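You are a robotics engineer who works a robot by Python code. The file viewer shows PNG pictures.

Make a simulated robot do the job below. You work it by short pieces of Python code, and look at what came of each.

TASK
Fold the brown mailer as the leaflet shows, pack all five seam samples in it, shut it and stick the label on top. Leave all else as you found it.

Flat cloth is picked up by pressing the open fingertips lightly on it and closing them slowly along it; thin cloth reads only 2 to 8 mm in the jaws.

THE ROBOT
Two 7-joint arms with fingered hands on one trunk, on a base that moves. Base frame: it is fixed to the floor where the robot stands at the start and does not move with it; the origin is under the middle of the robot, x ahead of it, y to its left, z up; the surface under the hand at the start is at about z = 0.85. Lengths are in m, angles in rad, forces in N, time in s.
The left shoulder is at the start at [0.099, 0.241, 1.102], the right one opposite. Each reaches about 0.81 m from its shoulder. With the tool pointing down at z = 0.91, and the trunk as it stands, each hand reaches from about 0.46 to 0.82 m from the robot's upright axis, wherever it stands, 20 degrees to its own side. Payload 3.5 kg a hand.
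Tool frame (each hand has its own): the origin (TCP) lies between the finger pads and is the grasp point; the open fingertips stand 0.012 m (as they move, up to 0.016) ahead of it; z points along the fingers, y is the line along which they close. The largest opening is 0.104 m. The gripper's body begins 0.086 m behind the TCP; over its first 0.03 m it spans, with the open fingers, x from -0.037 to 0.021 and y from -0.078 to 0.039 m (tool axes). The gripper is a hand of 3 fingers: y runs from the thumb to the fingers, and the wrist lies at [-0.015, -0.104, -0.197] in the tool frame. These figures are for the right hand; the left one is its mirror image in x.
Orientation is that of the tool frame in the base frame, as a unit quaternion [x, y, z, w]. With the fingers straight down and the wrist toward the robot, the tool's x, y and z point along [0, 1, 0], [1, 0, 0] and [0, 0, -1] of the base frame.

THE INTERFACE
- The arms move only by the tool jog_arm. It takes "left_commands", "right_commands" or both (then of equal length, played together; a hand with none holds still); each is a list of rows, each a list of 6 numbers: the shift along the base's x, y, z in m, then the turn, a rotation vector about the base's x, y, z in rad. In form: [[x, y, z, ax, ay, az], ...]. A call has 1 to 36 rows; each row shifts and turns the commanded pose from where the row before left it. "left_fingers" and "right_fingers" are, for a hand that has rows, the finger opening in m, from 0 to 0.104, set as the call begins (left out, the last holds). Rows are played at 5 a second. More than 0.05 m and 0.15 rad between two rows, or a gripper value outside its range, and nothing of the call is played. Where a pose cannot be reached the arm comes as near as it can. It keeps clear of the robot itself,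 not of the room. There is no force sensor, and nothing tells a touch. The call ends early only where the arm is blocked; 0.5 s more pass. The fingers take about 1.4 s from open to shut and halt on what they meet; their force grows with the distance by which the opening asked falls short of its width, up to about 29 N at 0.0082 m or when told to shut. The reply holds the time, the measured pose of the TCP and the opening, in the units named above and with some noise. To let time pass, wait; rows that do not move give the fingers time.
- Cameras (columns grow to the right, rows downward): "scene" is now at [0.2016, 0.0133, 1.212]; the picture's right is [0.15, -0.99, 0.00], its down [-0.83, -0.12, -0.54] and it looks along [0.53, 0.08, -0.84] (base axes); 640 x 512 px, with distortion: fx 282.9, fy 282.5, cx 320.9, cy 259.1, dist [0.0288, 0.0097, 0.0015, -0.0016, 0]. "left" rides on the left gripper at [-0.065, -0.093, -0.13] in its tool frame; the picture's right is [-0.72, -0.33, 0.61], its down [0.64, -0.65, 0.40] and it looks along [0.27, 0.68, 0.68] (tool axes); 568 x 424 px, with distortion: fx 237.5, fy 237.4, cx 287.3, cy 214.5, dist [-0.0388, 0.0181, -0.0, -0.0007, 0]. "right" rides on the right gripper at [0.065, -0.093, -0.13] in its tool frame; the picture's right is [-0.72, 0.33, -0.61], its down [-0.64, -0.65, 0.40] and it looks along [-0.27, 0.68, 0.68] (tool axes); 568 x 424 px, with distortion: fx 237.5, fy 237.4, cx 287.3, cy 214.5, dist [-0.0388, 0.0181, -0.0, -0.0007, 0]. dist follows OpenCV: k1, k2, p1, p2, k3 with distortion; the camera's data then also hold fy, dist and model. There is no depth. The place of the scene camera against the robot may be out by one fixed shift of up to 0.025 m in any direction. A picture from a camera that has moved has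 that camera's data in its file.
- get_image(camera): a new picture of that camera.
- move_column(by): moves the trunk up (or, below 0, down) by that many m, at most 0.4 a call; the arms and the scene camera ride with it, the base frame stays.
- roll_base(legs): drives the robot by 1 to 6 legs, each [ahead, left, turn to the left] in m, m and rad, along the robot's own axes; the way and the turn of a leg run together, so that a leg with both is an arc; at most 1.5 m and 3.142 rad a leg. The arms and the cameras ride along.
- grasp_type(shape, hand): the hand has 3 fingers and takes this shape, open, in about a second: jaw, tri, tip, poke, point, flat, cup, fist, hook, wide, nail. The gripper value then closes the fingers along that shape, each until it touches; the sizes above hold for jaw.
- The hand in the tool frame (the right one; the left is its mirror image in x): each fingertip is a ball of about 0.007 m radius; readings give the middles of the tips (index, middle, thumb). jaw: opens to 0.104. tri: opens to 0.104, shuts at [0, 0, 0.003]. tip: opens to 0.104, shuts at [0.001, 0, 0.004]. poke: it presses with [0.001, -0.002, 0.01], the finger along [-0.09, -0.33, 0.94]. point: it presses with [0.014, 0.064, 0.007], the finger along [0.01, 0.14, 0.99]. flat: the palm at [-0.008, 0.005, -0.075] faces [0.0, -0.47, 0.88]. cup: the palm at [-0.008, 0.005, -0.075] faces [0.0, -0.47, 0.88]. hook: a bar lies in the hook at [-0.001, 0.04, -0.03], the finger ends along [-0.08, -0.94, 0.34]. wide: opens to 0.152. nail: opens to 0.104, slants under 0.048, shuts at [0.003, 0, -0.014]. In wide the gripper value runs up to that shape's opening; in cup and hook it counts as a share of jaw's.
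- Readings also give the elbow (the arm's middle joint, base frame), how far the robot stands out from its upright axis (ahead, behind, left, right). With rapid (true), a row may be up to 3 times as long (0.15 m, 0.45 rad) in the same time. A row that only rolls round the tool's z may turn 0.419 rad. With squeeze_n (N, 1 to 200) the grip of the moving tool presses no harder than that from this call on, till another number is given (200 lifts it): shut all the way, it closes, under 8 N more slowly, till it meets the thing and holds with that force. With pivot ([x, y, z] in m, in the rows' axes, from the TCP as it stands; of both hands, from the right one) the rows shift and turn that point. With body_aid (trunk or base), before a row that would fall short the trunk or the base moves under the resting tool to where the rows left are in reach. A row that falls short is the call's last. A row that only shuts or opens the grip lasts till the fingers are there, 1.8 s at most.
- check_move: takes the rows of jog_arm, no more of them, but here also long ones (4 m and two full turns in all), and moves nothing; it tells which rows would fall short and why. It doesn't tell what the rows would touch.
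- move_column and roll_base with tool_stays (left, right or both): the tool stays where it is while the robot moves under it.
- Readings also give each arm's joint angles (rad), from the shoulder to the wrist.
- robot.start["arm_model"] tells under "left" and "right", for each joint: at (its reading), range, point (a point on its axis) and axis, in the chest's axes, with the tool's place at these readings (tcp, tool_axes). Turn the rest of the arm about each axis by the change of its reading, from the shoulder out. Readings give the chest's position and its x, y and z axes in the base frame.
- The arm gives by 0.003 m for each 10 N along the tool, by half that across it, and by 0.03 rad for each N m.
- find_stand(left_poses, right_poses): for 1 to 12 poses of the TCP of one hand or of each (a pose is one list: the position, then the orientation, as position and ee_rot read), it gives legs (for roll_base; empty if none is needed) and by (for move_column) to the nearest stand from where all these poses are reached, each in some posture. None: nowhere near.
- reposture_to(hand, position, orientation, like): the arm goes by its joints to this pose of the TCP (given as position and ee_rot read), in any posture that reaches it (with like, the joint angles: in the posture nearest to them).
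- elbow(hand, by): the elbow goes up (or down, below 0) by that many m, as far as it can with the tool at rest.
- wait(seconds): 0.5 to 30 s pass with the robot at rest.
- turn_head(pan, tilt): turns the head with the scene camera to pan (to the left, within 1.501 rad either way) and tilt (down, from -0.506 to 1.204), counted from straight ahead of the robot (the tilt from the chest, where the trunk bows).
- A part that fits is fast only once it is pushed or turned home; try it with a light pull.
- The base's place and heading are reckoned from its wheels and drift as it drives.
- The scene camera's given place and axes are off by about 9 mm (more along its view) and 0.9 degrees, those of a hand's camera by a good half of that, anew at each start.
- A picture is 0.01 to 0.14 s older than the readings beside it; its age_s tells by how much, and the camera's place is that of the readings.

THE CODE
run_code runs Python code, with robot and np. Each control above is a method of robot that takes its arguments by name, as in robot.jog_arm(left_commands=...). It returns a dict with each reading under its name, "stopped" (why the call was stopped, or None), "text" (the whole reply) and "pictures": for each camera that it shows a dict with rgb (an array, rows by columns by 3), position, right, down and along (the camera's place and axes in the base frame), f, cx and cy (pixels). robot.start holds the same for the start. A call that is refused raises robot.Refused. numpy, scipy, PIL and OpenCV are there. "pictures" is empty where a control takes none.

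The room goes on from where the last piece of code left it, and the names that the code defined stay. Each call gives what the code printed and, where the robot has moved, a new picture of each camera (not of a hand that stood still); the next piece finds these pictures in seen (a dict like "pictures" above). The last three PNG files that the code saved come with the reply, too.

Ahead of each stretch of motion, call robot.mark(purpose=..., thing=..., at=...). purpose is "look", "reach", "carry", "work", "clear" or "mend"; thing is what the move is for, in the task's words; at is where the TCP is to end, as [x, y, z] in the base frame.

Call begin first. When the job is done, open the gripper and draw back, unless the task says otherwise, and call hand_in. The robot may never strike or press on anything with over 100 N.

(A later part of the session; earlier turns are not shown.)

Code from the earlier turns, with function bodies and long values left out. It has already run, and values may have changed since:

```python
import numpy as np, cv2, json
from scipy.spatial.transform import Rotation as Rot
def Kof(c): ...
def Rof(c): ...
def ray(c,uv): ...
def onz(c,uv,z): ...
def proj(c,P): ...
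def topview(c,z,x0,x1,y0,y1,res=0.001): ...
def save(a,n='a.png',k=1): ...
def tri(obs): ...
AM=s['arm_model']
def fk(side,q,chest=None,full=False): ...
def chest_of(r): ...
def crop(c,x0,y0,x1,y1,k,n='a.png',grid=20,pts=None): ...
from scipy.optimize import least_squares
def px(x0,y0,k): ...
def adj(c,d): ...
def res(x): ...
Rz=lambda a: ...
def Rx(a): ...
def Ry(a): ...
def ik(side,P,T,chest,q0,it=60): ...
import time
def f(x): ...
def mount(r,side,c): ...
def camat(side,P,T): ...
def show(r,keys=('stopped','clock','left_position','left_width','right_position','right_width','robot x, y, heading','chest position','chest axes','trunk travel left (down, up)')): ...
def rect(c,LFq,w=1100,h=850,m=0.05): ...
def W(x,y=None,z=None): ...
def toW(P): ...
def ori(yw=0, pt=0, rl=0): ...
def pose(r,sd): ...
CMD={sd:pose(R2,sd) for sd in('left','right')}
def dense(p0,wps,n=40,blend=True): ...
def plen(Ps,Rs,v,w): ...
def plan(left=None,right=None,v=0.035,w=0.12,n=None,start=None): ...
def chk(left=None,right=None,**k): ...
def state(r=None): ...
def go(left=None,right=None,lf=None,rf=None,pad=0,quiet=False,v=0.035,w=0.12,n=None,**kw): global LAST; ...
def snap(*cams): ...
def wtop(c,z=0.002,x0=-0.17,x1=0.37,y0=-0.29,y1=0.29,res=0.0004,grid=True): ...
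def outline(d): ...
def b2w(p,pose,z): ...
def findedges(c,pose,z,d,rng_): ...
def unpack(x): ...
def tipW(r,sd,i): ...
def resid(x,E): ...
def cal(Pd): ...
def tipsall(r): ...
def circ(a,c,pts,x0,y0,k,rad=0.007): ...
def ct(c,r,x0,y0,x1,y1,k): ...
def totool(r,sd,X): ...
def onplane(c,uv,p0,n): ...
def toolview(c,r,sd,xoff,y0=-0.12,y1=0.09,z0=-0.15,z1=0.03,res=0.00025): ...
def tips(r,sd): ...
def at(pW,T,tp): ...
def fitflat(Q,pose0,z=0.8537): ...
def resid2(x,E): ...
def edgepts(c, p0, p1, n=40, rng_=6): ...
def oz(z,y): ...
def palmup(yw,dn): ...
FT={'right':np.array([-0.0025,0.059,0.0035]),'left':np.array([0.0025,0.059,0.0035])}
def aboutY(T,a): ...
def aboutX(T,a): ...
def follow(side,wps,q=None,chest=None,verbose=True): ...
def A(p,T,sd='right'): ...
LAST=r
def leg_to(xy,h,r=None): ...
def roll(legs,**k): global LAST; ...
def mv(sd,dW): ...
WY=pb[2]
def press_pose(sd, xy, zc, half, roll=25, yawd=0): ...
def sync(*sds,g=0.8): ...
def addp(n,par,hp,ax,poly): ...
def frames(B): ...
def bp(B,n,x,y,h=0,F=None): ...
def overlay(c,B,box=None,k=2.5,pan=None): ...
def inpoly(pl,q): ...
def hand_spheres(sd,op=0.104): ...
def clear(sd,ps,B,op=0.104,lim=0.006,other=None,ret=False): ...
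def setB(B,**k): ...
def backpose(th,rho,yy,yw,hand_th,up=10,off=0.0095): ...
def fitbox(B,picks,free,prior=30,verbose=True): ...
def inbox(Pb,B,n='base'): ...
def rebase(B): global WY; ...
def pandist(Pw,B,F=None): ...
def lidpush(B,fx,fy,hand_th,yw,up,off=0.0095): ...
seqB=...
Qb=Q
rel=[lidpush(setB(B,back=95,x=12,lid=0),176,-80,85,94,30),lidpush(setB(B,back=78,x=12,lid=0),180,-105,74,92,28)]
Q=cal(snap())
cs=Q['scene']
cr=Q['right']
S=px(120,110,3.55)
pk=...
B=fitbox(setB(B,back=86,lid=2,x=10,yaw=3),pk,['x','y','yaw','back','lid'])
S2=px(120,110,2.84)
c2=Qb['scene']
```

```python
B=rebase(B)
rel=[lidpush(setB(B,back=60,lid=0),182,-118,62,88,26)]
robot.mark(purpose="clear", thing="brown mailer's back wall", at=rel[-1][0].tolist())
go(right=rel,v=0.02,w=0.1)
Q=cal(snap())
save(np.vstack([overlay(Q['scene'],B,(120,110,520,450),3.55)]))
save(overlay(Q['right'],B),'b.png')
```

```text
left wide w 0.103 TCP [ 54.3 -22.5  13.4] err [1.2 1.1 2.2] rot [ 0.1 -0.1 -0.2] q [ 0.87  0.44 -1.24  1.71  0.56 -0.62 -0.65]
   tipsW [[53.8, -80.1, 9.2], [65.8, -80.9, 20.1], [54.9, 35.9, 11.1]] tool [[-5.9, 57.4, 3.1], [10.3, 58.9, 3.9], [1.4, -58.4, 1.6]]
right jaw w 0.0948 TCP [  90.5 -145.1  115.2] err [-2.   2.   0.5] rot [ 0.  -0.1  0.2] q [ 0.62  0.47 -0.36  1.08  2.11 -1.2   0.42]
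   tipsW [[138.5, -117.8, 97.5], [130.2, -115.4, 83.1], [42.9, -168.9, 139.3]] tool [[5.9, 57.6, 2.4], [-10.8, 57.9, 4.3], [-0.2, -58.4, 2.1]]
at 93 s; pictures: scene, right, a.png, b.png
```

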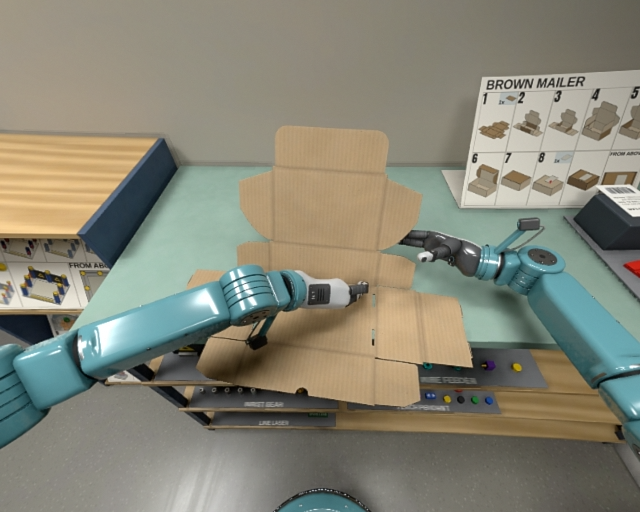

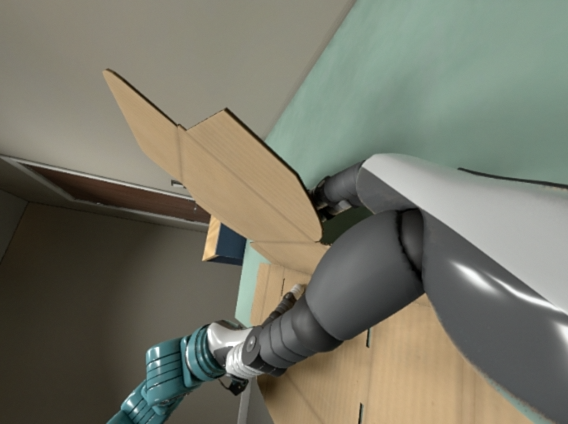

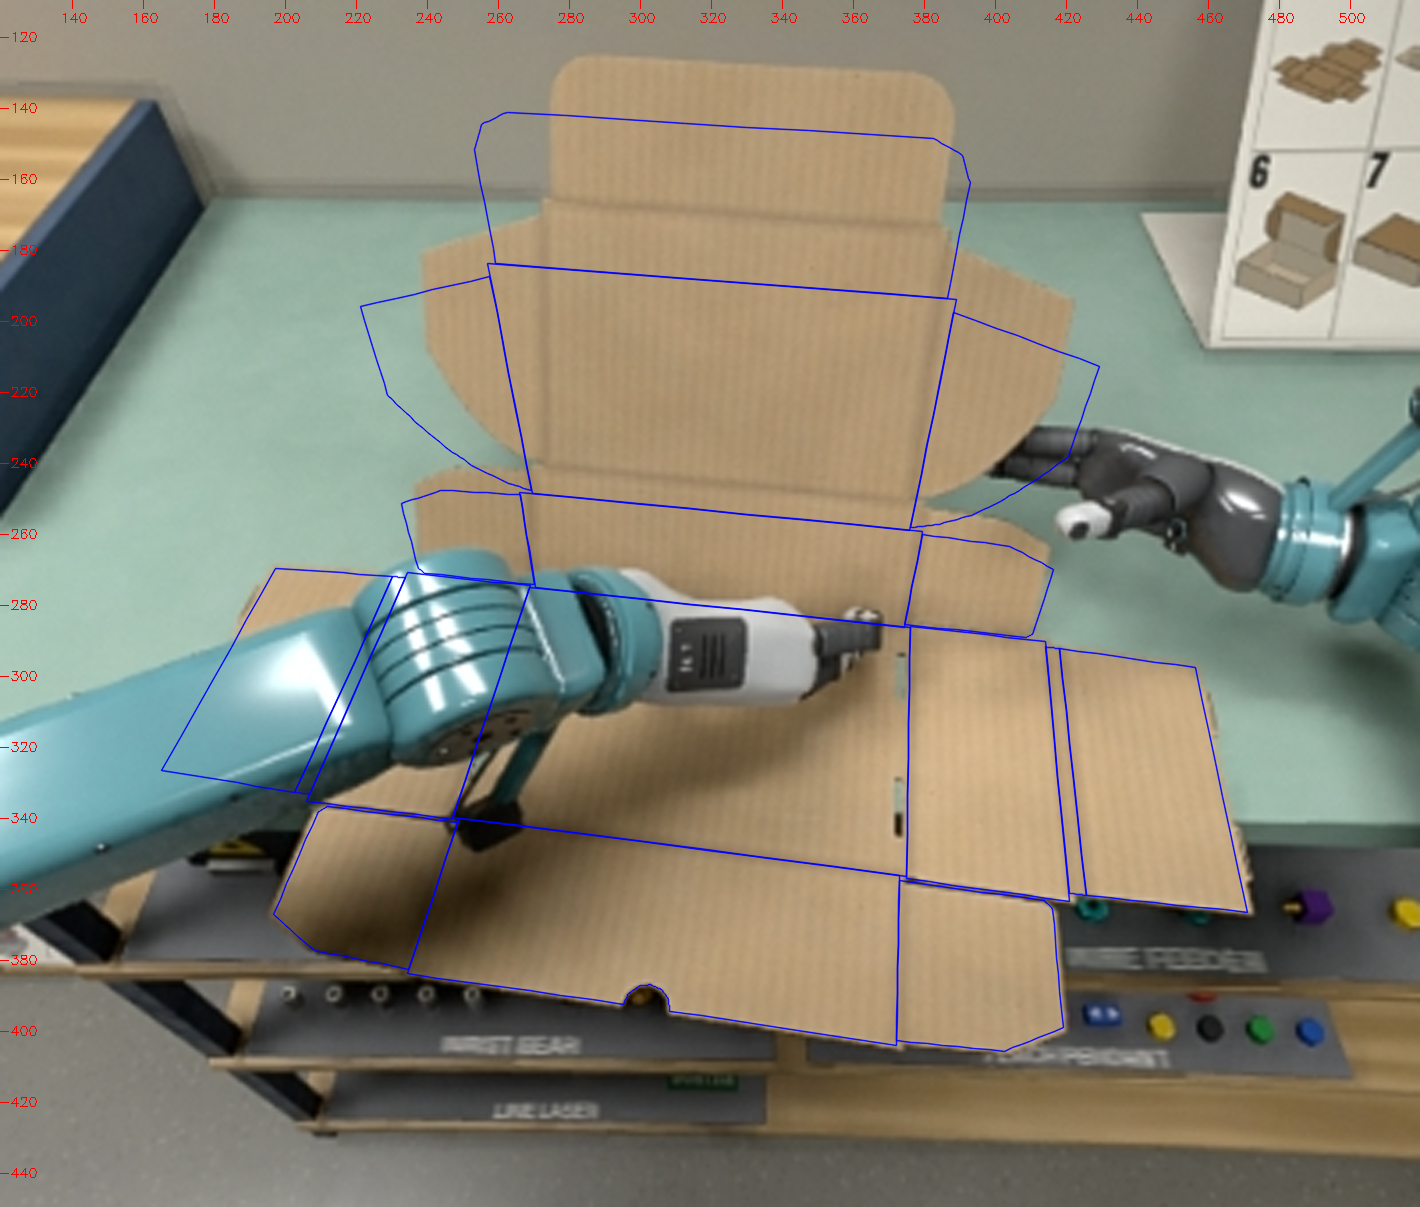

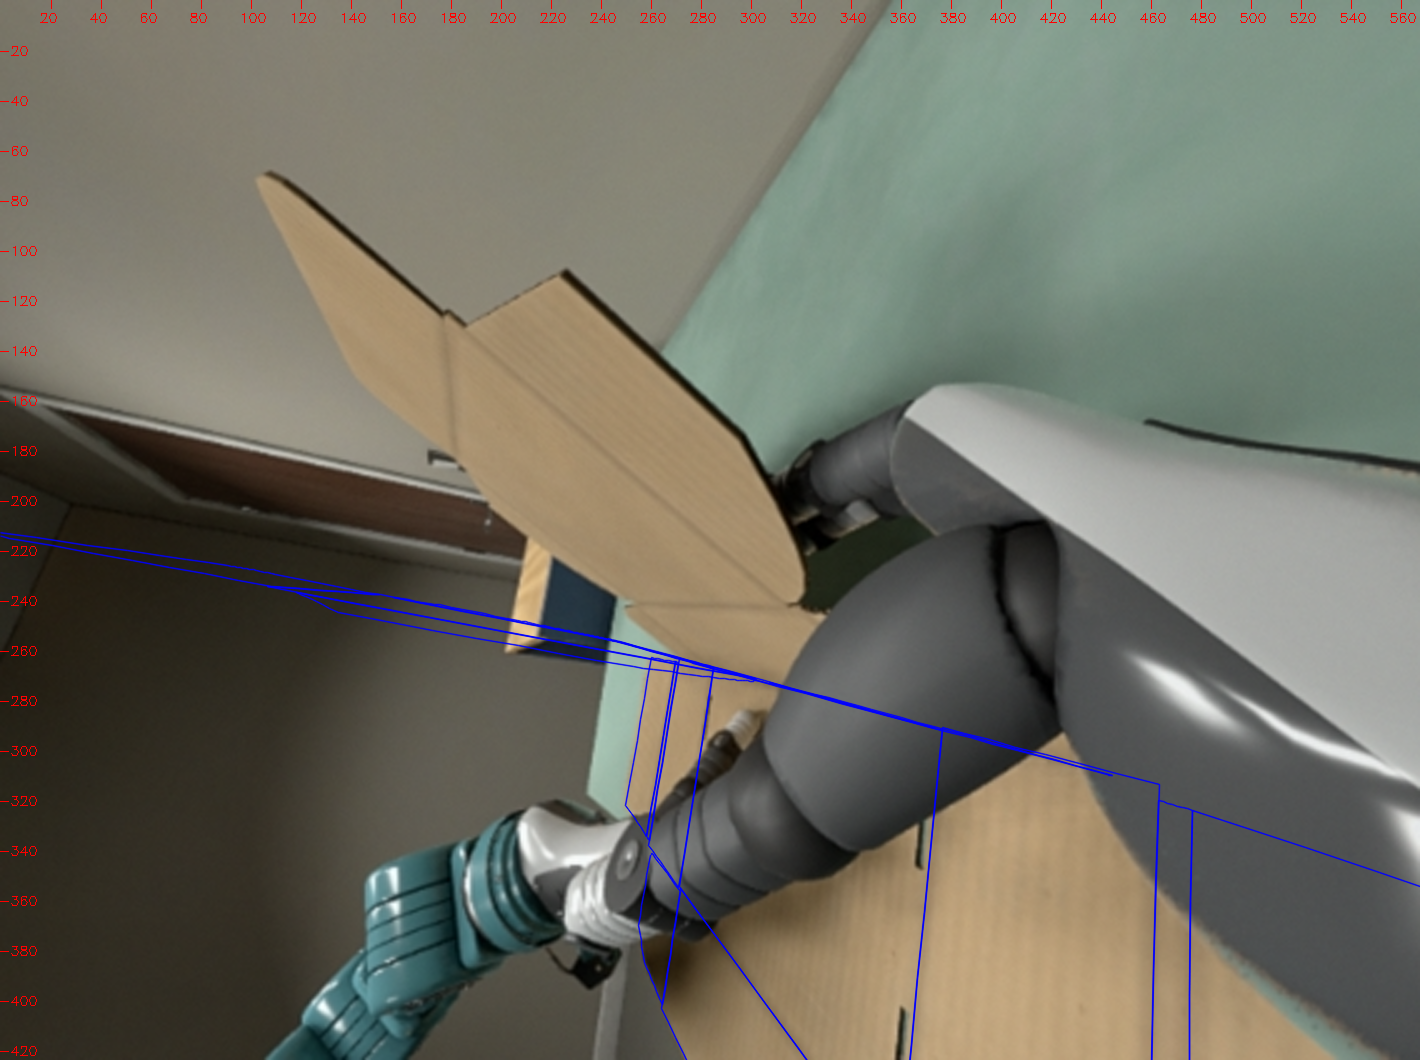

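```python
cs=Q['scene']; cr=Q['right']; Rr=px(0,0,2.5)
pk=[(cs,'wingR',271,-174.7,S(1074,301)),(cs,'wingL',271,174.7,S(421,253)),(cs,'lid',301,-106,S(947,228)),(cs,'lid',301,106,S(544,200)),(cs,'earBL',135,186.5,S(414,486)),(cs,'lid',153,106,S(533,463)),(cs,'lid',153,-106,S(916,500)),
 (cr,'wingR',271,-174.7,Rr(562,274)),(cr,'lid',301,-106,Rr(445,315)),(cr,'lid',153,-106,Rr(795,604)),(cr,'lid',153,106,Rr(626,606))]
B=fitbox(setB(B,back=62,lid=2),pk,['back','lid'])
print(clear('right',pose(LAST,'right'),B),inbox(tipsall(LAST)[3:],B,'lid'))
Q1=Q
Q=cal(snap()); print(np.abs(Q['scene']['rgb'].astype(int)-Q1['scene']['rgb'])[120:200,260:400].mean())
```

```text
{'back': 62.8, 'lid': -0.9} res [[-0.6, 0.9], [0.4, 0.6], [-0.4, 2.1], [-0.0, 2.0], [0.3, 0.1], [3.5, 2.2], [-2.1, 1.5], [-4.0, -1.8], [0.8, -0.7], [-3.7, 2.1], [4.3, -0.0]]
[('wingR', 'idxT', 3.1)] [[ 189.5 -117.8  -11.4]
 [ 172.9 -115.4  -10.9]
 [ 181.3 -168.9   92.6]]
0.817797619047619
at 96 s; pictures: none, as the robot has not moved
```

```python
rel=[lidpush(setB(B,back=46,lid=0),184,-122,48,84,24)]
robot.mark(purpose="clear", thing="brown mailer's back wall", at=rel[-1][0].tolist())
go(right=rel,v=0.02,w=0.1)
Q=cal(snap())
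save(np.vstack([overlay(Q['scene'],B,(120,110,520,450),3.55)]))
save(overlay(Q['right'],B),'b.png')
```

```text
left wide w 0.103 TCP [ 54.4 -22.4  13.5] err [1.3 1.2 2.3] rot [ 0.1 -0.1 -0.2] q [ 0.87  0.44 -1.24  1.71  0.56 -0.62 -0.65]
   tipsW [[53.9, -80.0, 9.3], [65.9, -80.8, 20.2], [55.0, 36.0, 11.2]] tool [[-5.9, 57.4, 3.1], [10.3, 58.9, 3.9], [1.4, -58.4, 1.6]]
right jaw w 0.0949 TCP [ 118.1 -147.2  109.5] err [-0.5  2.1  1.4] rot [0.2 0.3 0.1] q [ 0.66  0.45 -0.38  1.    2.12 -1.16  0.64]
   tipsW [[162.4, -121.7, 80.4], [150.6, -118.6, 69.4], [76.4, -169.1, 144.1]] tool [[5.5, 58.5, 2.5], [-10.8, 57.9, 4.3], [-0.2, -58.4, 2.1]]
at 100 s; pictures: scene, right, a.png, b.png
```

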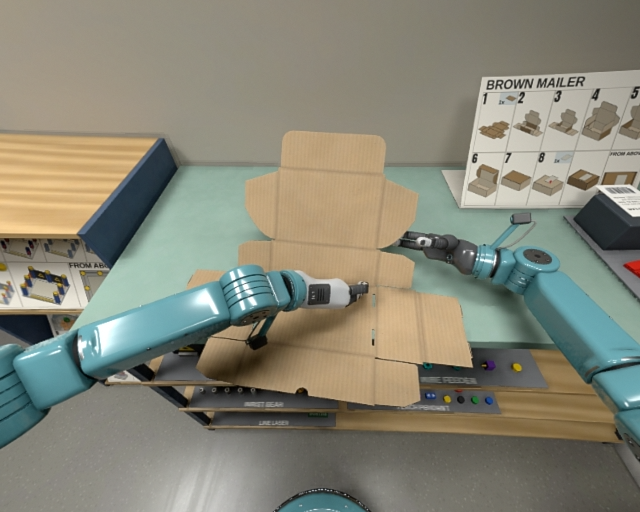

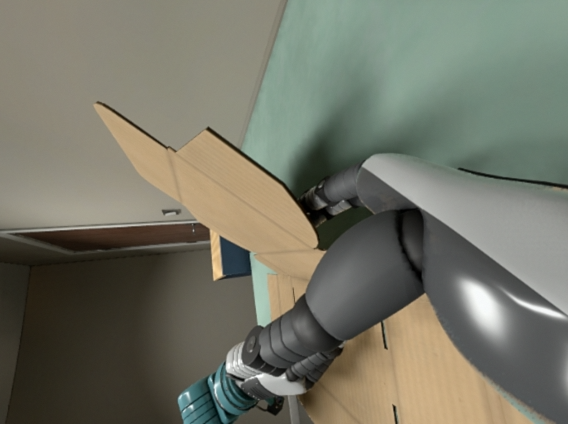

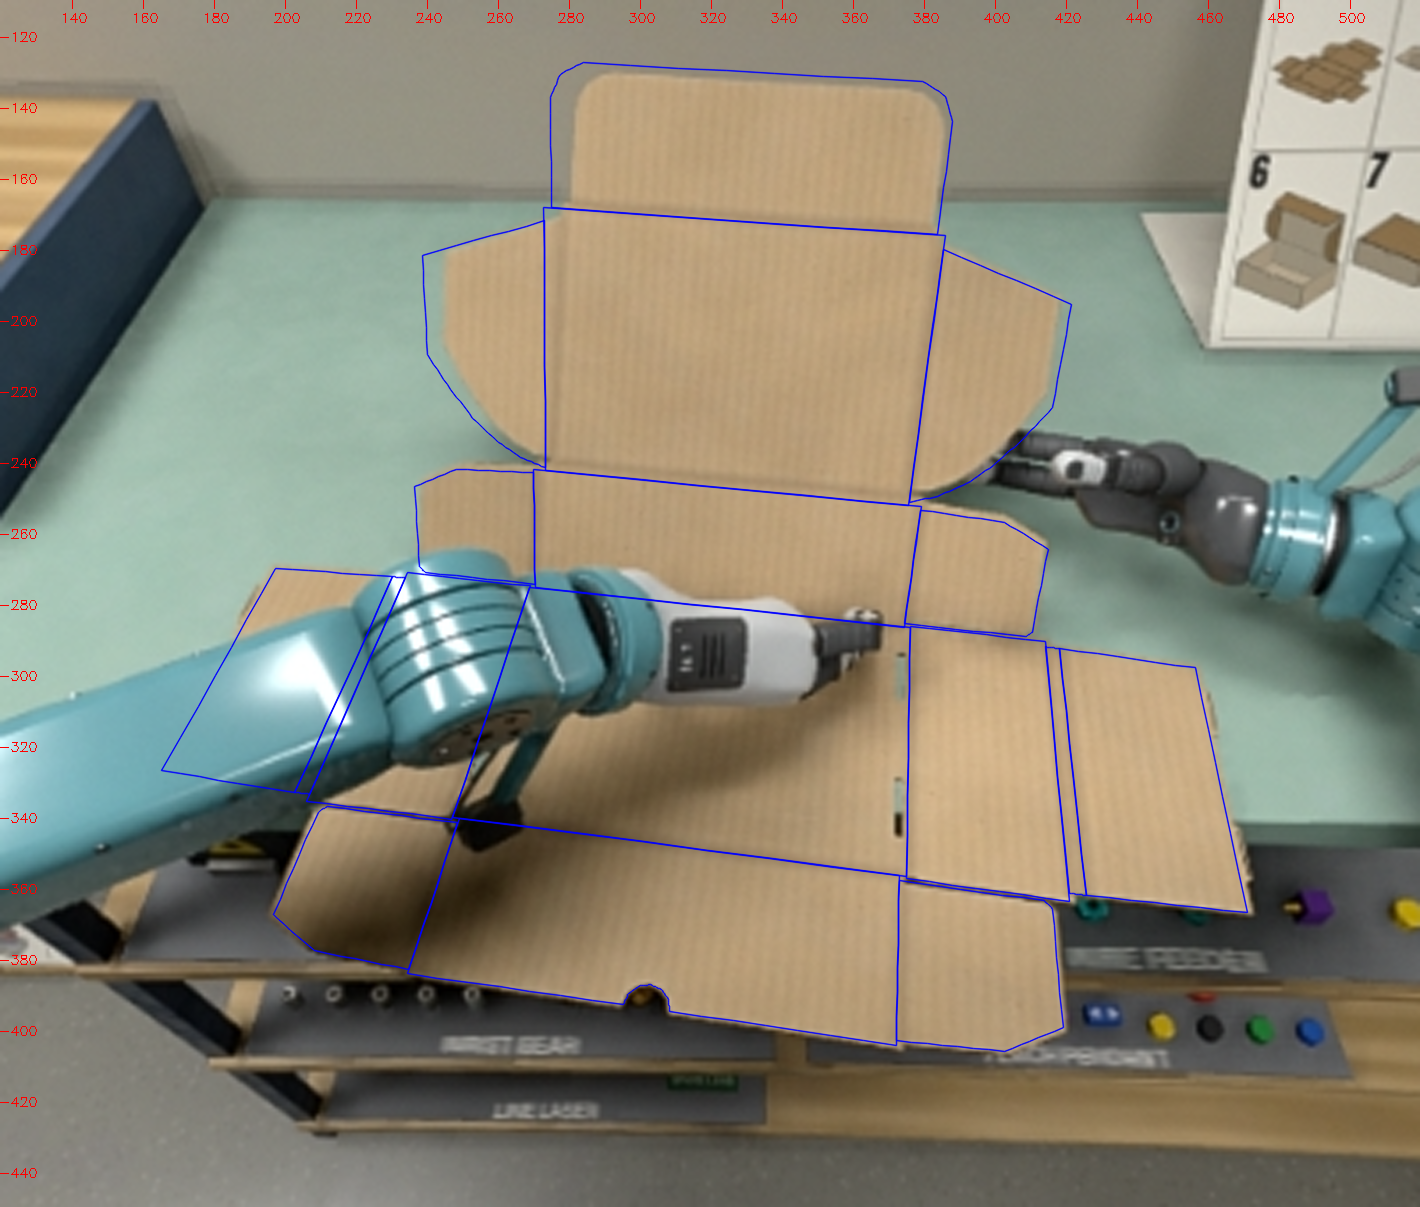

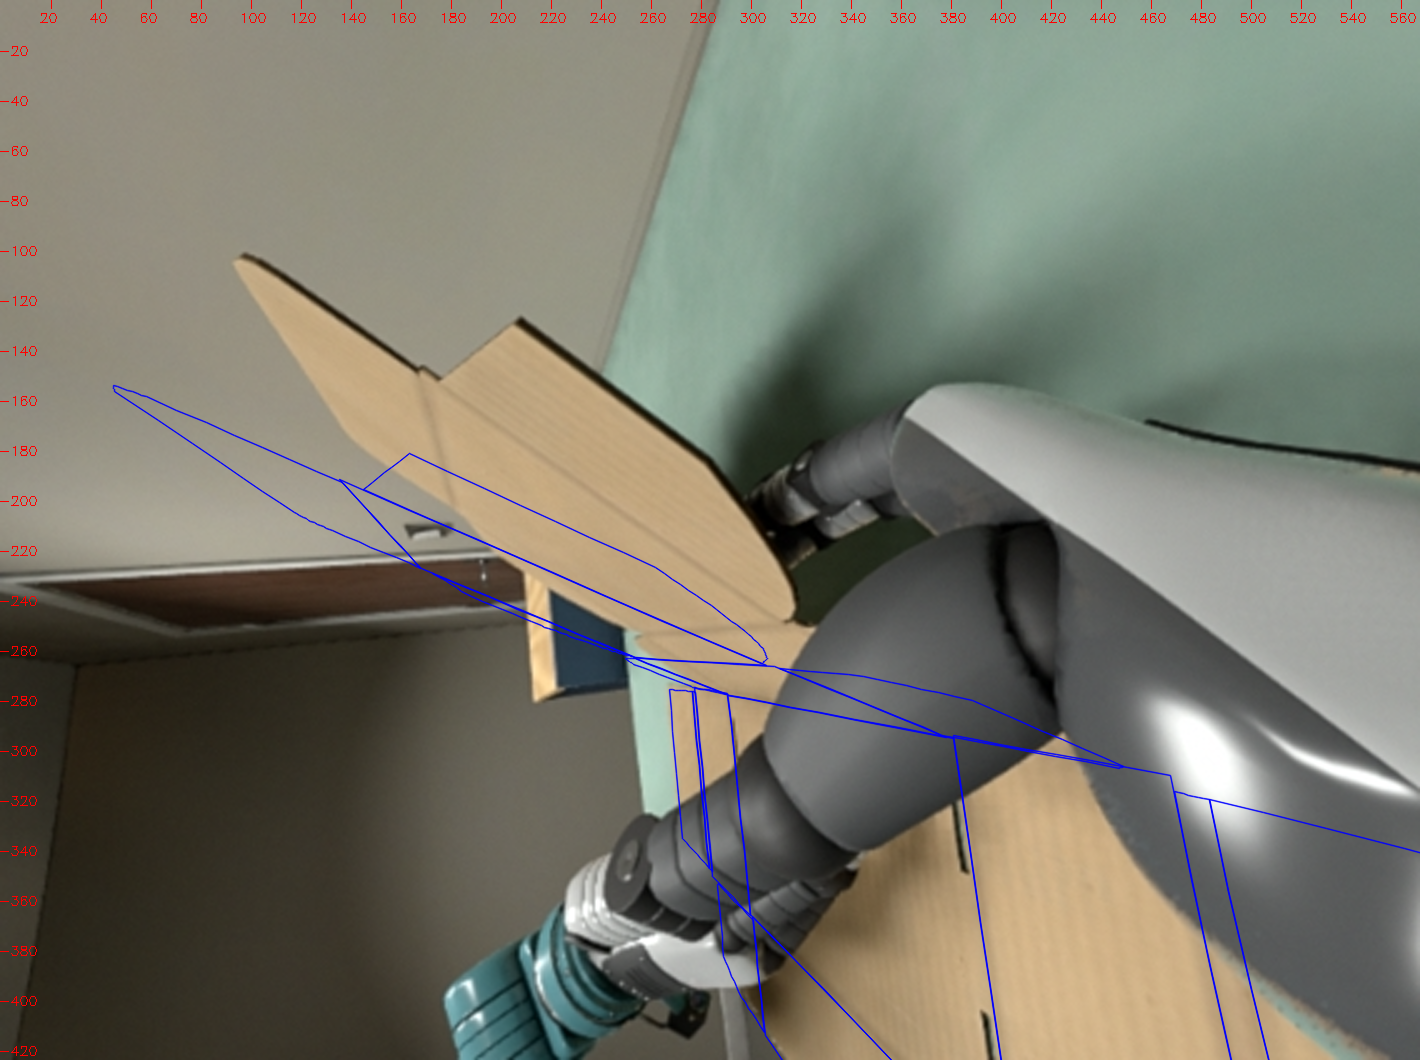

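```python
cs=Q['scene']; cr=Q['right']
pk=[(cs,'wingR',271,-174.7,S(1060,302)),(cs,'wingL',271,174.7,S(443,256)),(cs,'lid',301,-106,S(937,233)),(cs,'lid',301,106,S(562,207)),(cs,'lid',153,106,S(535,458)),(cs,'lid',153,-106,S(914,494)),
 (cr,'wingR',271,-174.7,Rr(517,322)),(cr,'lid',301,-106,Rr(420,371)),(cr,'lid',153,-106,Rr(787,622)),(cr,'lid',153,106,Rr(640,637))]
B=fitbox(setB(B,back=54,lid=0),pk,['back','lid'])
print(clear('right',pose(LAST,'right'),B),inbox(tipsall(LAST)[3:],B,'lid'))
```

```text
{'back': 51.6, 'lid': -0.1} res [[-0.7, -0.3], [1.2, -0.3], [0.3, 1.0], [0.7, 0.9], [4.9, 2.1], [-2.0, 1.5], [-4.3, -0.2], [0.4, 0.4], [-1.8, 2.3], [2.2, 0.4]]
[] [[ 191.  -121.7  -19.2]
 [ 175.  -118.6  -16.8]
 [ 187.4 -169.1   87.8]]
at 100 s; pictures: none, as the robot has not moved
```

```python
from scipy.optimize import minimize
HS={}
def spheres(sd,op):
    key=(sd,round(op,3))
    if key not in HS: HS[key]=hand_spheres(sd,op)
    return HS[key]
def shoulder(sd): cp,cR=chest_of(LAST); return cp+cR@np.array(AM[sd]['point'][1])
def opt_pose(sd,target,tp,T0,B,op,other=None,touch=('lid','back'),q0=None,margin=0.004,wrot=1.0,tipn=('idxT','midT','idx0','mid0'),free=0.0,starts=0,Tref=None):
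    nm,Cn,rs=spheres(sd,op); F=frames(B); istip=np.array([n in tipn for n in nm]); sh_=shoulder(sd); wr=np.array([0.015 if sd=='left' else -0.015,-0.104,-0.197])
    if other is not None:
        n2,C2,r2=spheres('left' if sd=='right' else 'right',other[1]); P2_=toW(other[0][0]+C2@other[0][1].T)
    Tref=T0 if Tref is None else Tref
    def mk(v):
        T=Rot.from_rotvec(v[:3]).as_matrix()@T0; return (W(np.array(target)+v[3:]*free)-T@tp,T)
    def f(v):
        P,T=mk(v); Pw=toW(P+Cn@T.T); dd=pandist(Pw,B,F); r=[wrot*Rot.from_matrix(T@Tref.T).as_rotvec(),v[3:]]
        for n,d_ in dd.items():
            m=np.where(istip&(n in touch),-0.001,margin); r.append([np.sqrt((np.clip(m-(d_-rs),0,None)**2).sum()+1e-14)/0.002])
        if other is not None: r.append([np.sqrt((np.clip(0.015-((np.linalg.norm(Pw[:,None]-P2_,axis=2)-r2).min(1)-rs),0,None)**2).sum()+1e-14)/0.003])
        L_=np.linalg.norm(P+T@wr-sh_); r.append([max(0,L_-0.555)/0.005,max(0,0.27-L_)/0.005])
        return np.concatenate(r)
    best=None; rg=np.random.default_rng(1)
    for k in range(starts+1):
        so=least_squares(f,np.r_[rg.normal(0,0.6,3) if k else np.zeros(3),0,0,0],diff_step=None,max_nfev=40)
        if best is None or so.cost<best.cost: best=so
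    return mk(best.x),best.cost
def desc(ps): 
    T=Rz(-WY)@ps[1]; return 'P',(toW(ps[0])*1000).round().tolist(),'z',T[:,2].round(2).tolist(),'y',T[:,1].round(2).tolist()
lh=press_pose('left',(-0.024,-0.022),0.005,0.059,roll=54)
for th,ld in((130,0),(140,0),(150,-12),(160,-22)): print(th,clear('left',lh,setB(B,back=th,lid=ld)))
T0=CMD['right'][1]; path=[]; t0=time.time()
for th,ld,pn,fx,fy in((55,0,'lid',178,-92),(75,3,'lid',172,-85),(95,4,'lid',166,-82),(112,3,'lid',158,-82),(126,0,'back',148,-82),(138,0,'back',143,-82),(149,-11,'back',140,-82),(160,-22,'back',138,-82)):
    Bk=setB(B,back=th,lid=ld); ps,c=opt_pose('right',bp(Bk,pn,fx,fy,-10.5),FT['right'],T0,Bk,0.104,other=(lh,0.104),free=0.003,starts=2 if th>120 else 0)
    print(th,round(c,2),desc(ps),round(np.degrees(Rot.from_matrix(ps[1]@T0.T).magnitude())),clear('right',ps,Bk,lim=0.003,other=(lh,0.104))); T0=ps[1]; path.append(ps)
print(time.time()-t0); follow('right',path); follow('left',[lh])
```

```text
130 [('base', 'idxT', -3.9), ('bench', 'idxT', -1.7)]
140 [('base', 'idxT', -3.9), ('bench', 'idxT', -1.7)]
150 [('base', 'idxT', -3.9), ('bench', 'idxT', -1.7)]
160 [('base', 'idxT', -3.9), ('lid', 'flange', -6.1), ('tuck', 'flange', -6.1), ('bench', 'idxT', -1.7)]
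55 0.0 ('P', [105.0, -121.0, 115.0], 'z', [-0.29, 0.9, 0.32], 'y', [0.69, 0.43, -0.58]) 4 [('lid', 'midT', 0.6)]
75 0.03 ('P', [69.0, -115.0, 123.0], 'z', [-0.41, 0.89, 0.19], 'y', [0.75, 0.45, -0.48]) 12 [('lid', 'midT', -1.0)]
95 0.08 ('P', [28.0, -107.0, 112.0], 'z', [-0.39, 0.92, -0.03], 'y', [0.89, 0.37, -0.27]) 19 [('back', 'midT', 0.9), ('lid', 'midT', -1.1)]
112 0.05 ('P', [3.0, -110.0, 87.0], 'z', [-0.42, 0.89, -0.2], 'y', [0.91, 0.42, -0.02]) 17 [('back', 'midT', -1.1), ('lid', 'midT', -0.6)]
126 0.03 ('P', [-8.0, -112.0, 62.0], 'z', [-0.41, 0.85, -0.32], 'y', [0.87, 0.47, 0.14]) 13 [('back', 'midT', -1.1)]
138 0.02 ('P', [-14.0, -114.0, 42.0], 'z', [-0.36, 0.83, -0.43], 'y', [0.81, 0.51, 0.29]) 12 [('back', 'midT', -1.1)]
149 0.03 ('P', [-18.0, -119.0, 32.0], 'z', [-0.34, 0.71, -0.61], 'y', [0.75, 0.6, 0.28]) 13 [('back', 'midT', -1.1)]
160 0.04 ('P', [-20.0, -123.0, 27.0], 'z', [-0.31, 0.53, -0.79], 'y', [0.7, 0.69, 0.19]) 14 [('back', 'midT', -1.1)]
14.937382459640503
[ 0.66  0.44 -0.42  1.06  2.09 -1.14  0.66] 0.0 elbow [-0.19 -0.39  0.15] wrist [ 0.08 -0.34  0.1 ]
[ 0.6   0.5  -0.42  1.26  2.04 -1.12  0.59] 0.0001 elbow [-0.21 -0.41  0.14] wrist [ 0.06 -0.34  0.12]
[ 0.41  0.57 -0.39  1.58  1.9  -0.92  0.46] 0.0002 elbow [-0.25 -0.44  0.13] wrist [ 0.01 -0.33  0.13]
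[ 0.33  0.54 -0.34  1.6   1.9  -0.95  0.1 ] 0.0 elbow [-0.27 -0.43  0.12] wrist [-0.01 -0.33  0.11]
[ 0.3   0.52 -0.32  1.57  1.89 -0.98 -0.17] 0.0 elbow [-0.28 -0.43  0.11] wrist [-0.02 -0.33  0.1 ]
[ 0.27  0.49 -0.29  1.55  1.88 -1.   -0.41] 0.0 elbow [-0.29 -0.42  0.11] wrist [-0.02 -0.33  0.08]
[ 0.3   0.56 -0.36  1.65  1.72 -0.97 -0.38] 0.0001 elbow [-0.28 -0.44  0.12] wrist [-0.02 -0.33  0.11]
[ 0.38  0.64 -0.46  1.77  1.47 -0.98 -0.19] 0.0002 elbow [-0.26 -0.46  0.14] wrist [-0.02 -0.31  0.15]
[ 0.54  0.52 -1.15  2.01  0.09 -0.66 -0.55] 0.0 elbow [-0.33  0.32  0.13] wrist [-0.18  0.08  0.13]
at 100 s; pictures: none, as the robot has not moved
```

```python
lh=press_pose('left',(-0.021,-0.028),0.0045,0.059,roll=54); lh0=press_pose('left',(-0.021,-0.028),0.014,0.059,roll=54)
chk(left=[mv('left',[-0.01,0,0.008]),lh0,lh]); chk(right=path)
robot.mark(purpose="work", thing="brown mailer's back wall, bent further so that it stands", at=path[-1][0].tolist())
go(left=[mv('left',[-0.01,0,0.008]),lh0],v=0.025,quiet=True)
go(left=lh,v=0.005)
go(right=path[:5],v=0.015,w=0.09)
Q=cal(snap())
save(np.vstack([overlay(Q['scene'],setB(B,back=126),(120,160,520,450),3.55)]))
```

```text
every row is in reach
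left fingertips at the last pose, as now bent (base frame): [[0.439, 0.108, 0.856], [0.447, 0.102, 0.869], [0.5, 0.207, 0.857]]
every row is in reach
right fingertips at the last pose, as now bent (base frame): [[0.473, 0.095, 0.891], [0.479, 0.083, 0.881], [0.363, 0.064, 0.867]]
left wide w 0.1031 TCP [-21.5 -27.1  11.4] err [0.6 0.8 2.3] rot [-0.  -0.2 -0.3] q [ 0.56  0.51 -1.16  1.99  0.09 -0.65 -0.55]
   tipsW [[-19.7, -82.1, 7.8], [-10.9, -85.4, 20.1], [-21.6, 32.3, 9.4]] tool [[-4.6, 54.9, 3.9], [10.3, 58.9, 3.9], [1.3, -59.4, 0.7]]
right jaw w 0.0949 TCP [ 117.7 -147.3  109.1] err [-0.9  2.   1. ] rot [0.2 0.1 0.1] q [ 0.66  0.45 -0.38  1.    2.12 -1.16  0.64]
   tipsW [[162.1, -121.8, 80.2], [150.4, -118.7, 69.1], [75.9, -169.3, 143.5]] tool [[5.5, 58.5, 2.5], [-10.8, 57.9, 4.3], [-0.2, -58.4, 2.1]]
left wide w 0.1043 TCP [-21.3 -27.2  13.1] err [0.8 0.7 4. ] rot [ 0.1 -0.6 -0.4] q [ 0.56  0.51 -1.16  2.    0.09 -0.66 -0.55]
   tipsW [[-21.5, -81.5, 8.7], [-10.9, -85.6, 21.7], [-21.4, 30.9, 10.7]] tool [[-6.2, 54.1, 2.7], [10.3, 58.9, 3.9], [0.7, -58.1, 1.0]]
right jaw w 0.0949 TCP [  -9.  -110.8   63.4] err [-0.6  1.3  1.6] rot [ 0.2 -0.4 -0.2] q [ 0.29  0.52 -0.32  1.58  1.89 -0.96 -0.17]
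   tipsW [[39.6, -80.3, 76.5], [42.9, -82.6, 60.6], [-60.8, -136.1, 53.8]] tool [[5.5, 58.5, 2.5], [-10.8, 57.9, 4.3], [-0.2, -58.4, 2.1]]
at 112 s; pictures: scene, right, left, a.png
```

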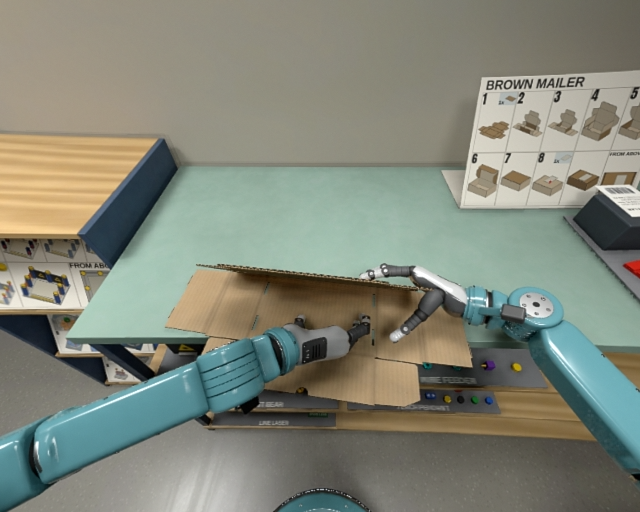

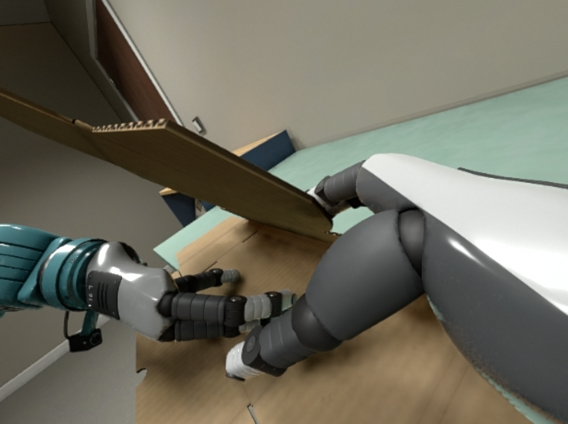

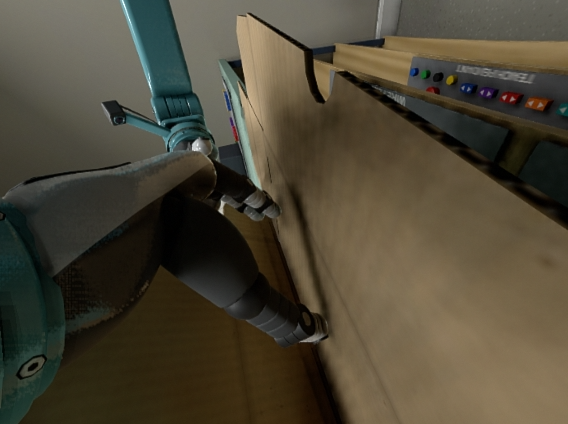

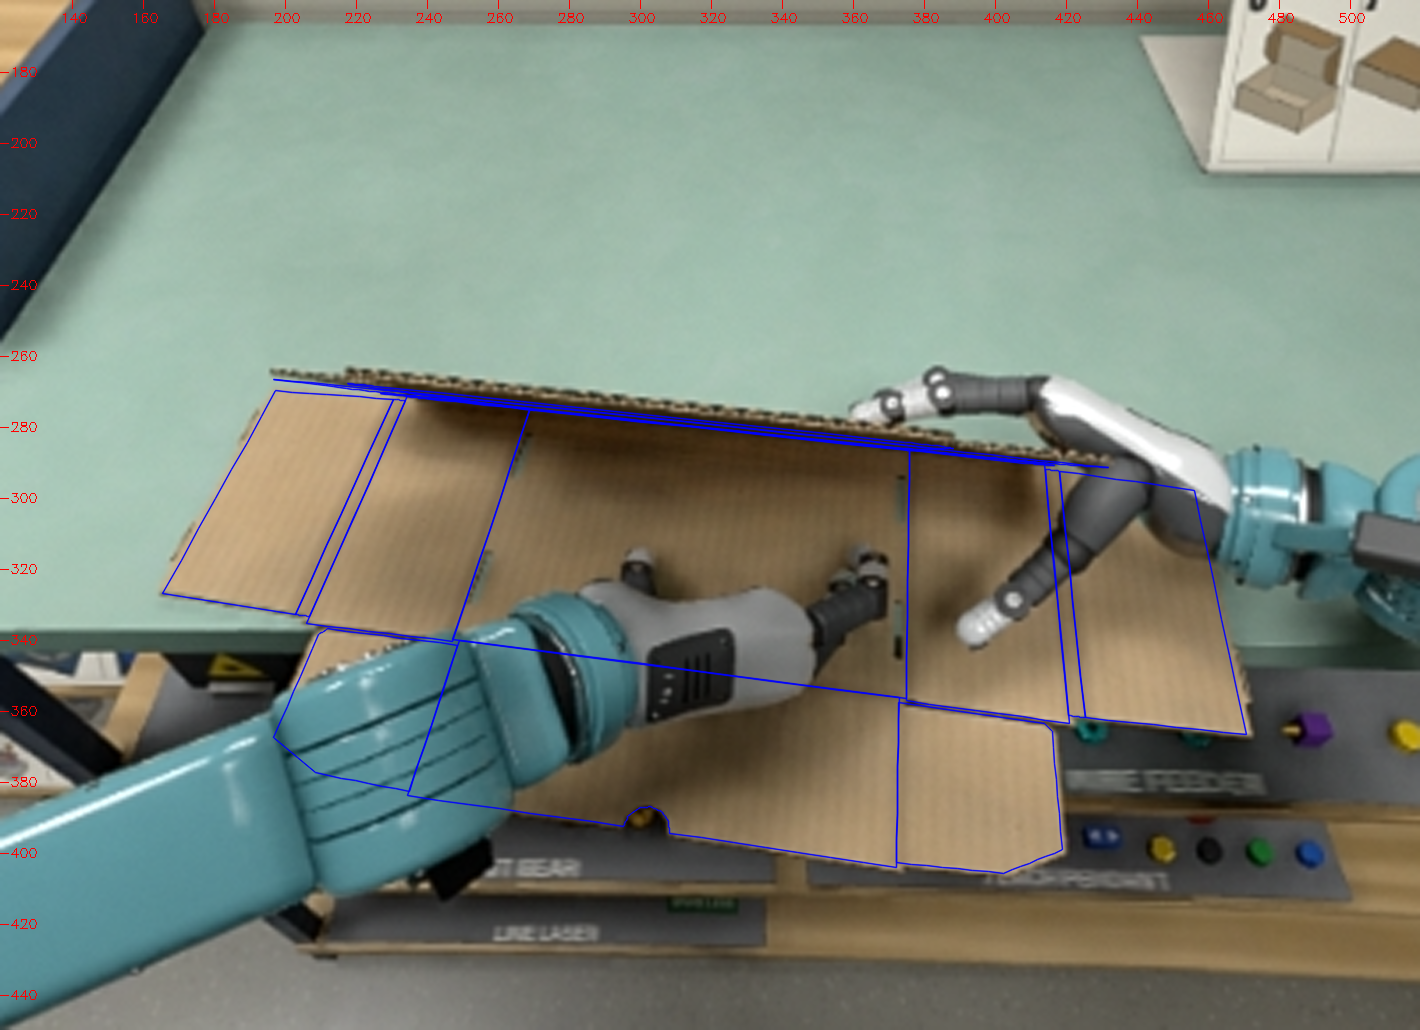

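```python
go(right=path[5:],v=0.012,w=0.08)
Q=cal(snap())
save(np.vstack([overlay(Q['scene'],setB(B,back=158,lid=-18),(120,200,520,480),3.55)]))
save(overlay(Q['right'],setB(B,back=158,lid=-18)),'b.png')
```

```text
left wide w 0.1044 TCP [-22.3 -26.9  14.4] err [-0.2  1.   5.3] rot [-0.2 -0.6 -0.2] q [ 0.55  0.51 -1.16  2.    0.09 -0.65 -0.55]
   tipsW [[-21.3, -76.2, 10.0], [-11.7, -85.1, 23.3], [-23.4, 27.4, 10.7]] tool [[-5.7, 49.1, 3.7], [10.3, 58.9, 3.9], [-0.7, -54.4, 0.9]]
right jaw w 0.0941 TCP [ -16.  -121.2   37.5] err [ 4.3  2.1 11. ] rot [ 1.9 -1.9 -0.5] q [ 0.38  0.66 -0.46  1.78  1.51 -0.94 -0.22]
   tipsW [[21.6, -76.0, 55.6], [33.6, -81.3, 44.2], [-57.9, -161.0, 22.3]] tool [[7.4, 61.1, 0.8], [-9.7, 63.2, 3.3], [-0.3, -59.7, 1.2]]
at 118 s; pictures: scene, right, a.png, b.png
```

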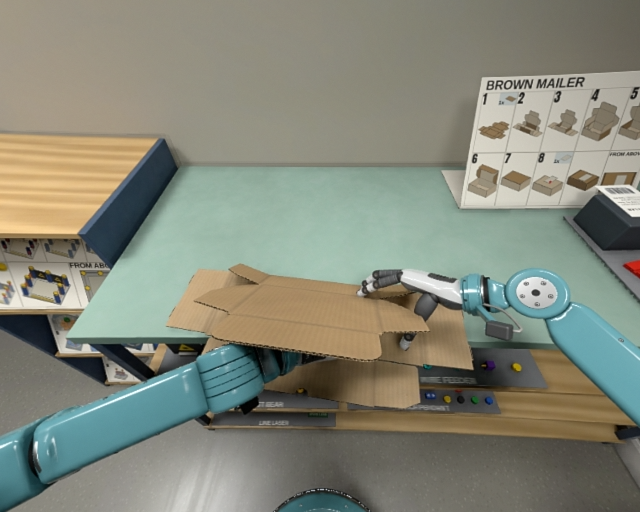

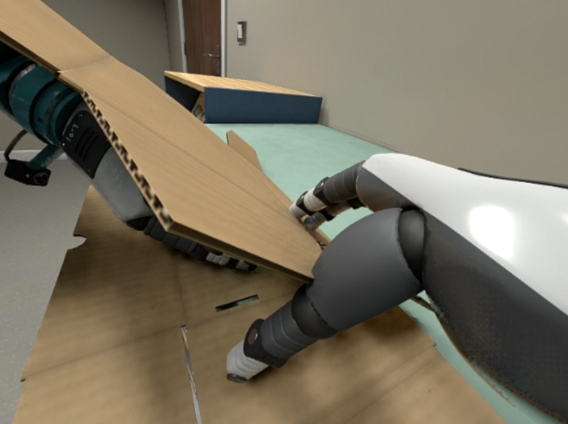

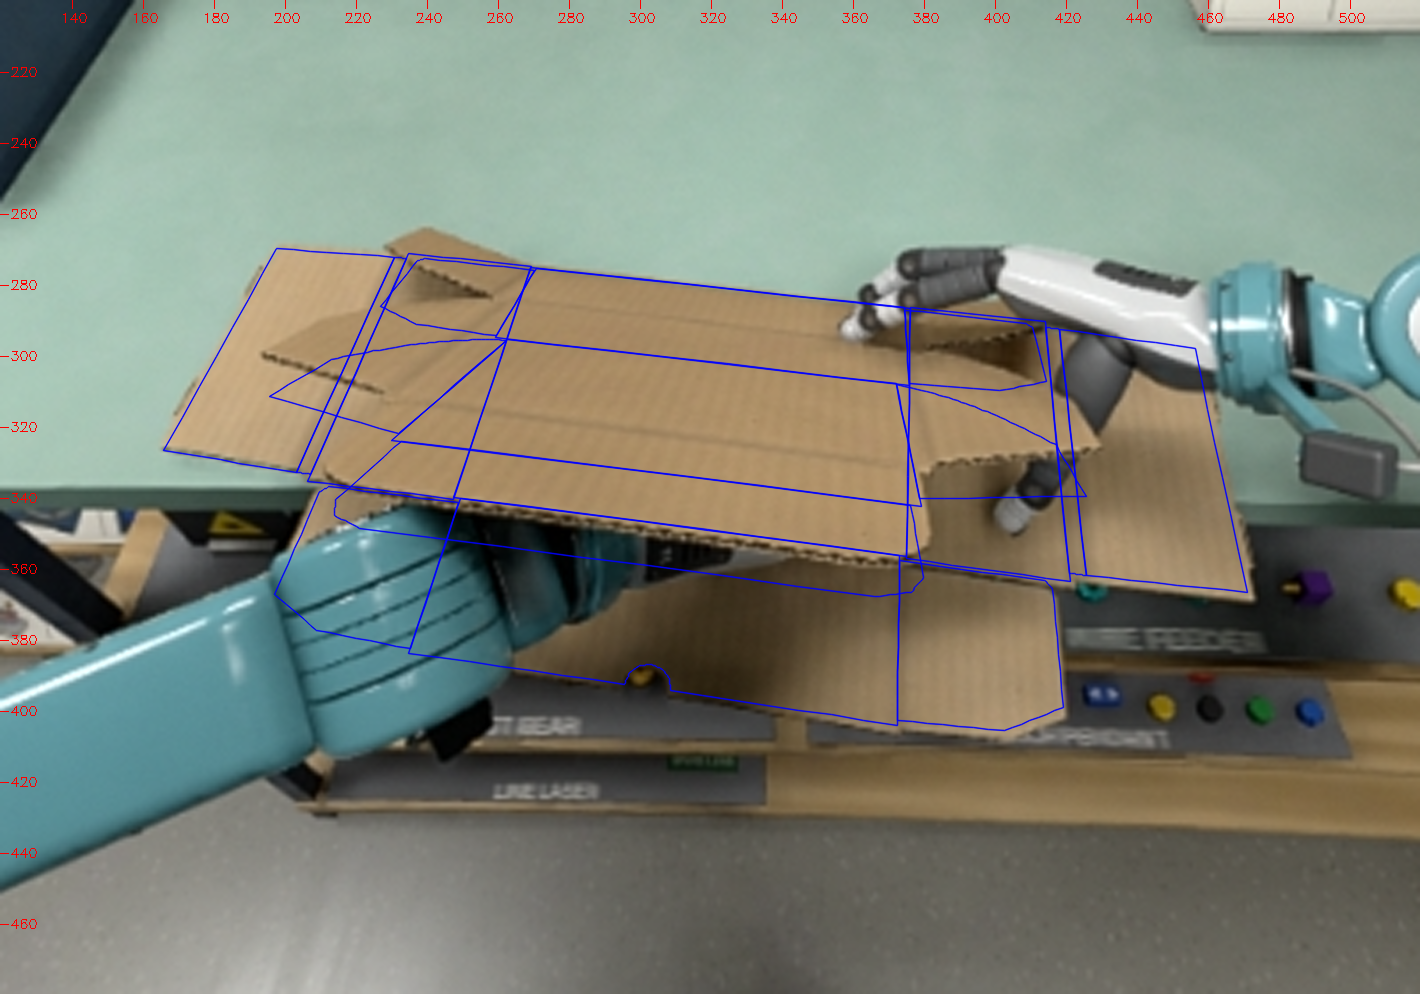

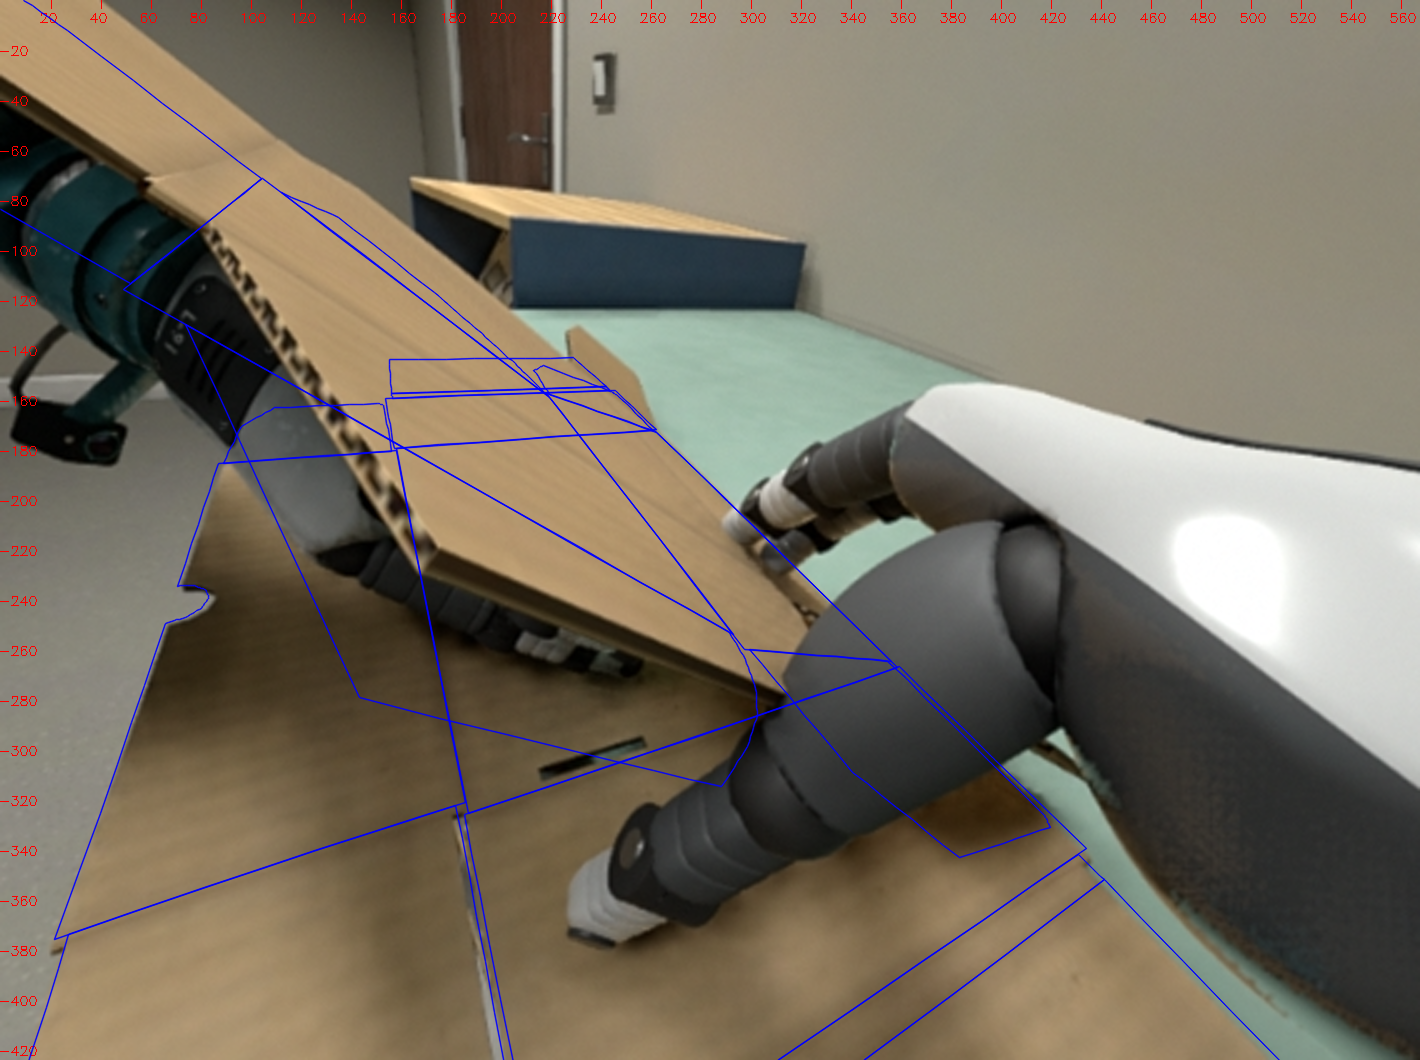

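```python
Qmax=Q
robot.mark(purpose="clear", thing="brown mailer's back wall", at=path[0][0].tolist())
go(right=path[6::-1],v=0.022,w=0.13)
Q=cal(snap())
save(np.vstack([overlay(Q['scene'],setB(B,back=70),(120,110,520,450),3.55)]))
save(overlay(Q['right'],setB(B,back=70)),'b.png')
```

```text
left wide w 0.1047 TCP [-23.  -28.1  13. ] err [-0.9 -0.3  3.9] rot [-0.3 -0.5 -0.4] q [ 0.55  0.51 -1.16  2.    0.09 -0.65 -0.55]
   tipsW [[-20.5, -77.5, 7.5], [-12.6, -86.4, 22.0], [-23.8, 26.2, 9.3]] tool [[-5.6, 49.1, 5.7], [10.3, 58.9, 3.9], [-0.7, -54.4, 0.9]]
right jaw w 0.0966 TCP [ 105.1 -120.2  116.7] err [0.  0.7 2.1] rot [-0.   0.2 -0.1] q [ 0.66  0.44 -0.43  1.07  2.1  -1.13  0.67]
   tipsW [[146.7, -93.4, 88.6], [137.9, -90.1, 74.4], [64.1, -145.2, 151.1]] tool [[5.2, 56.6, 2.8], [-11.4, 60.2, 3.8], [-0.2, -59.1, 0.7]]
at 124 s; pictures: scene, right, a.png, b.png
```

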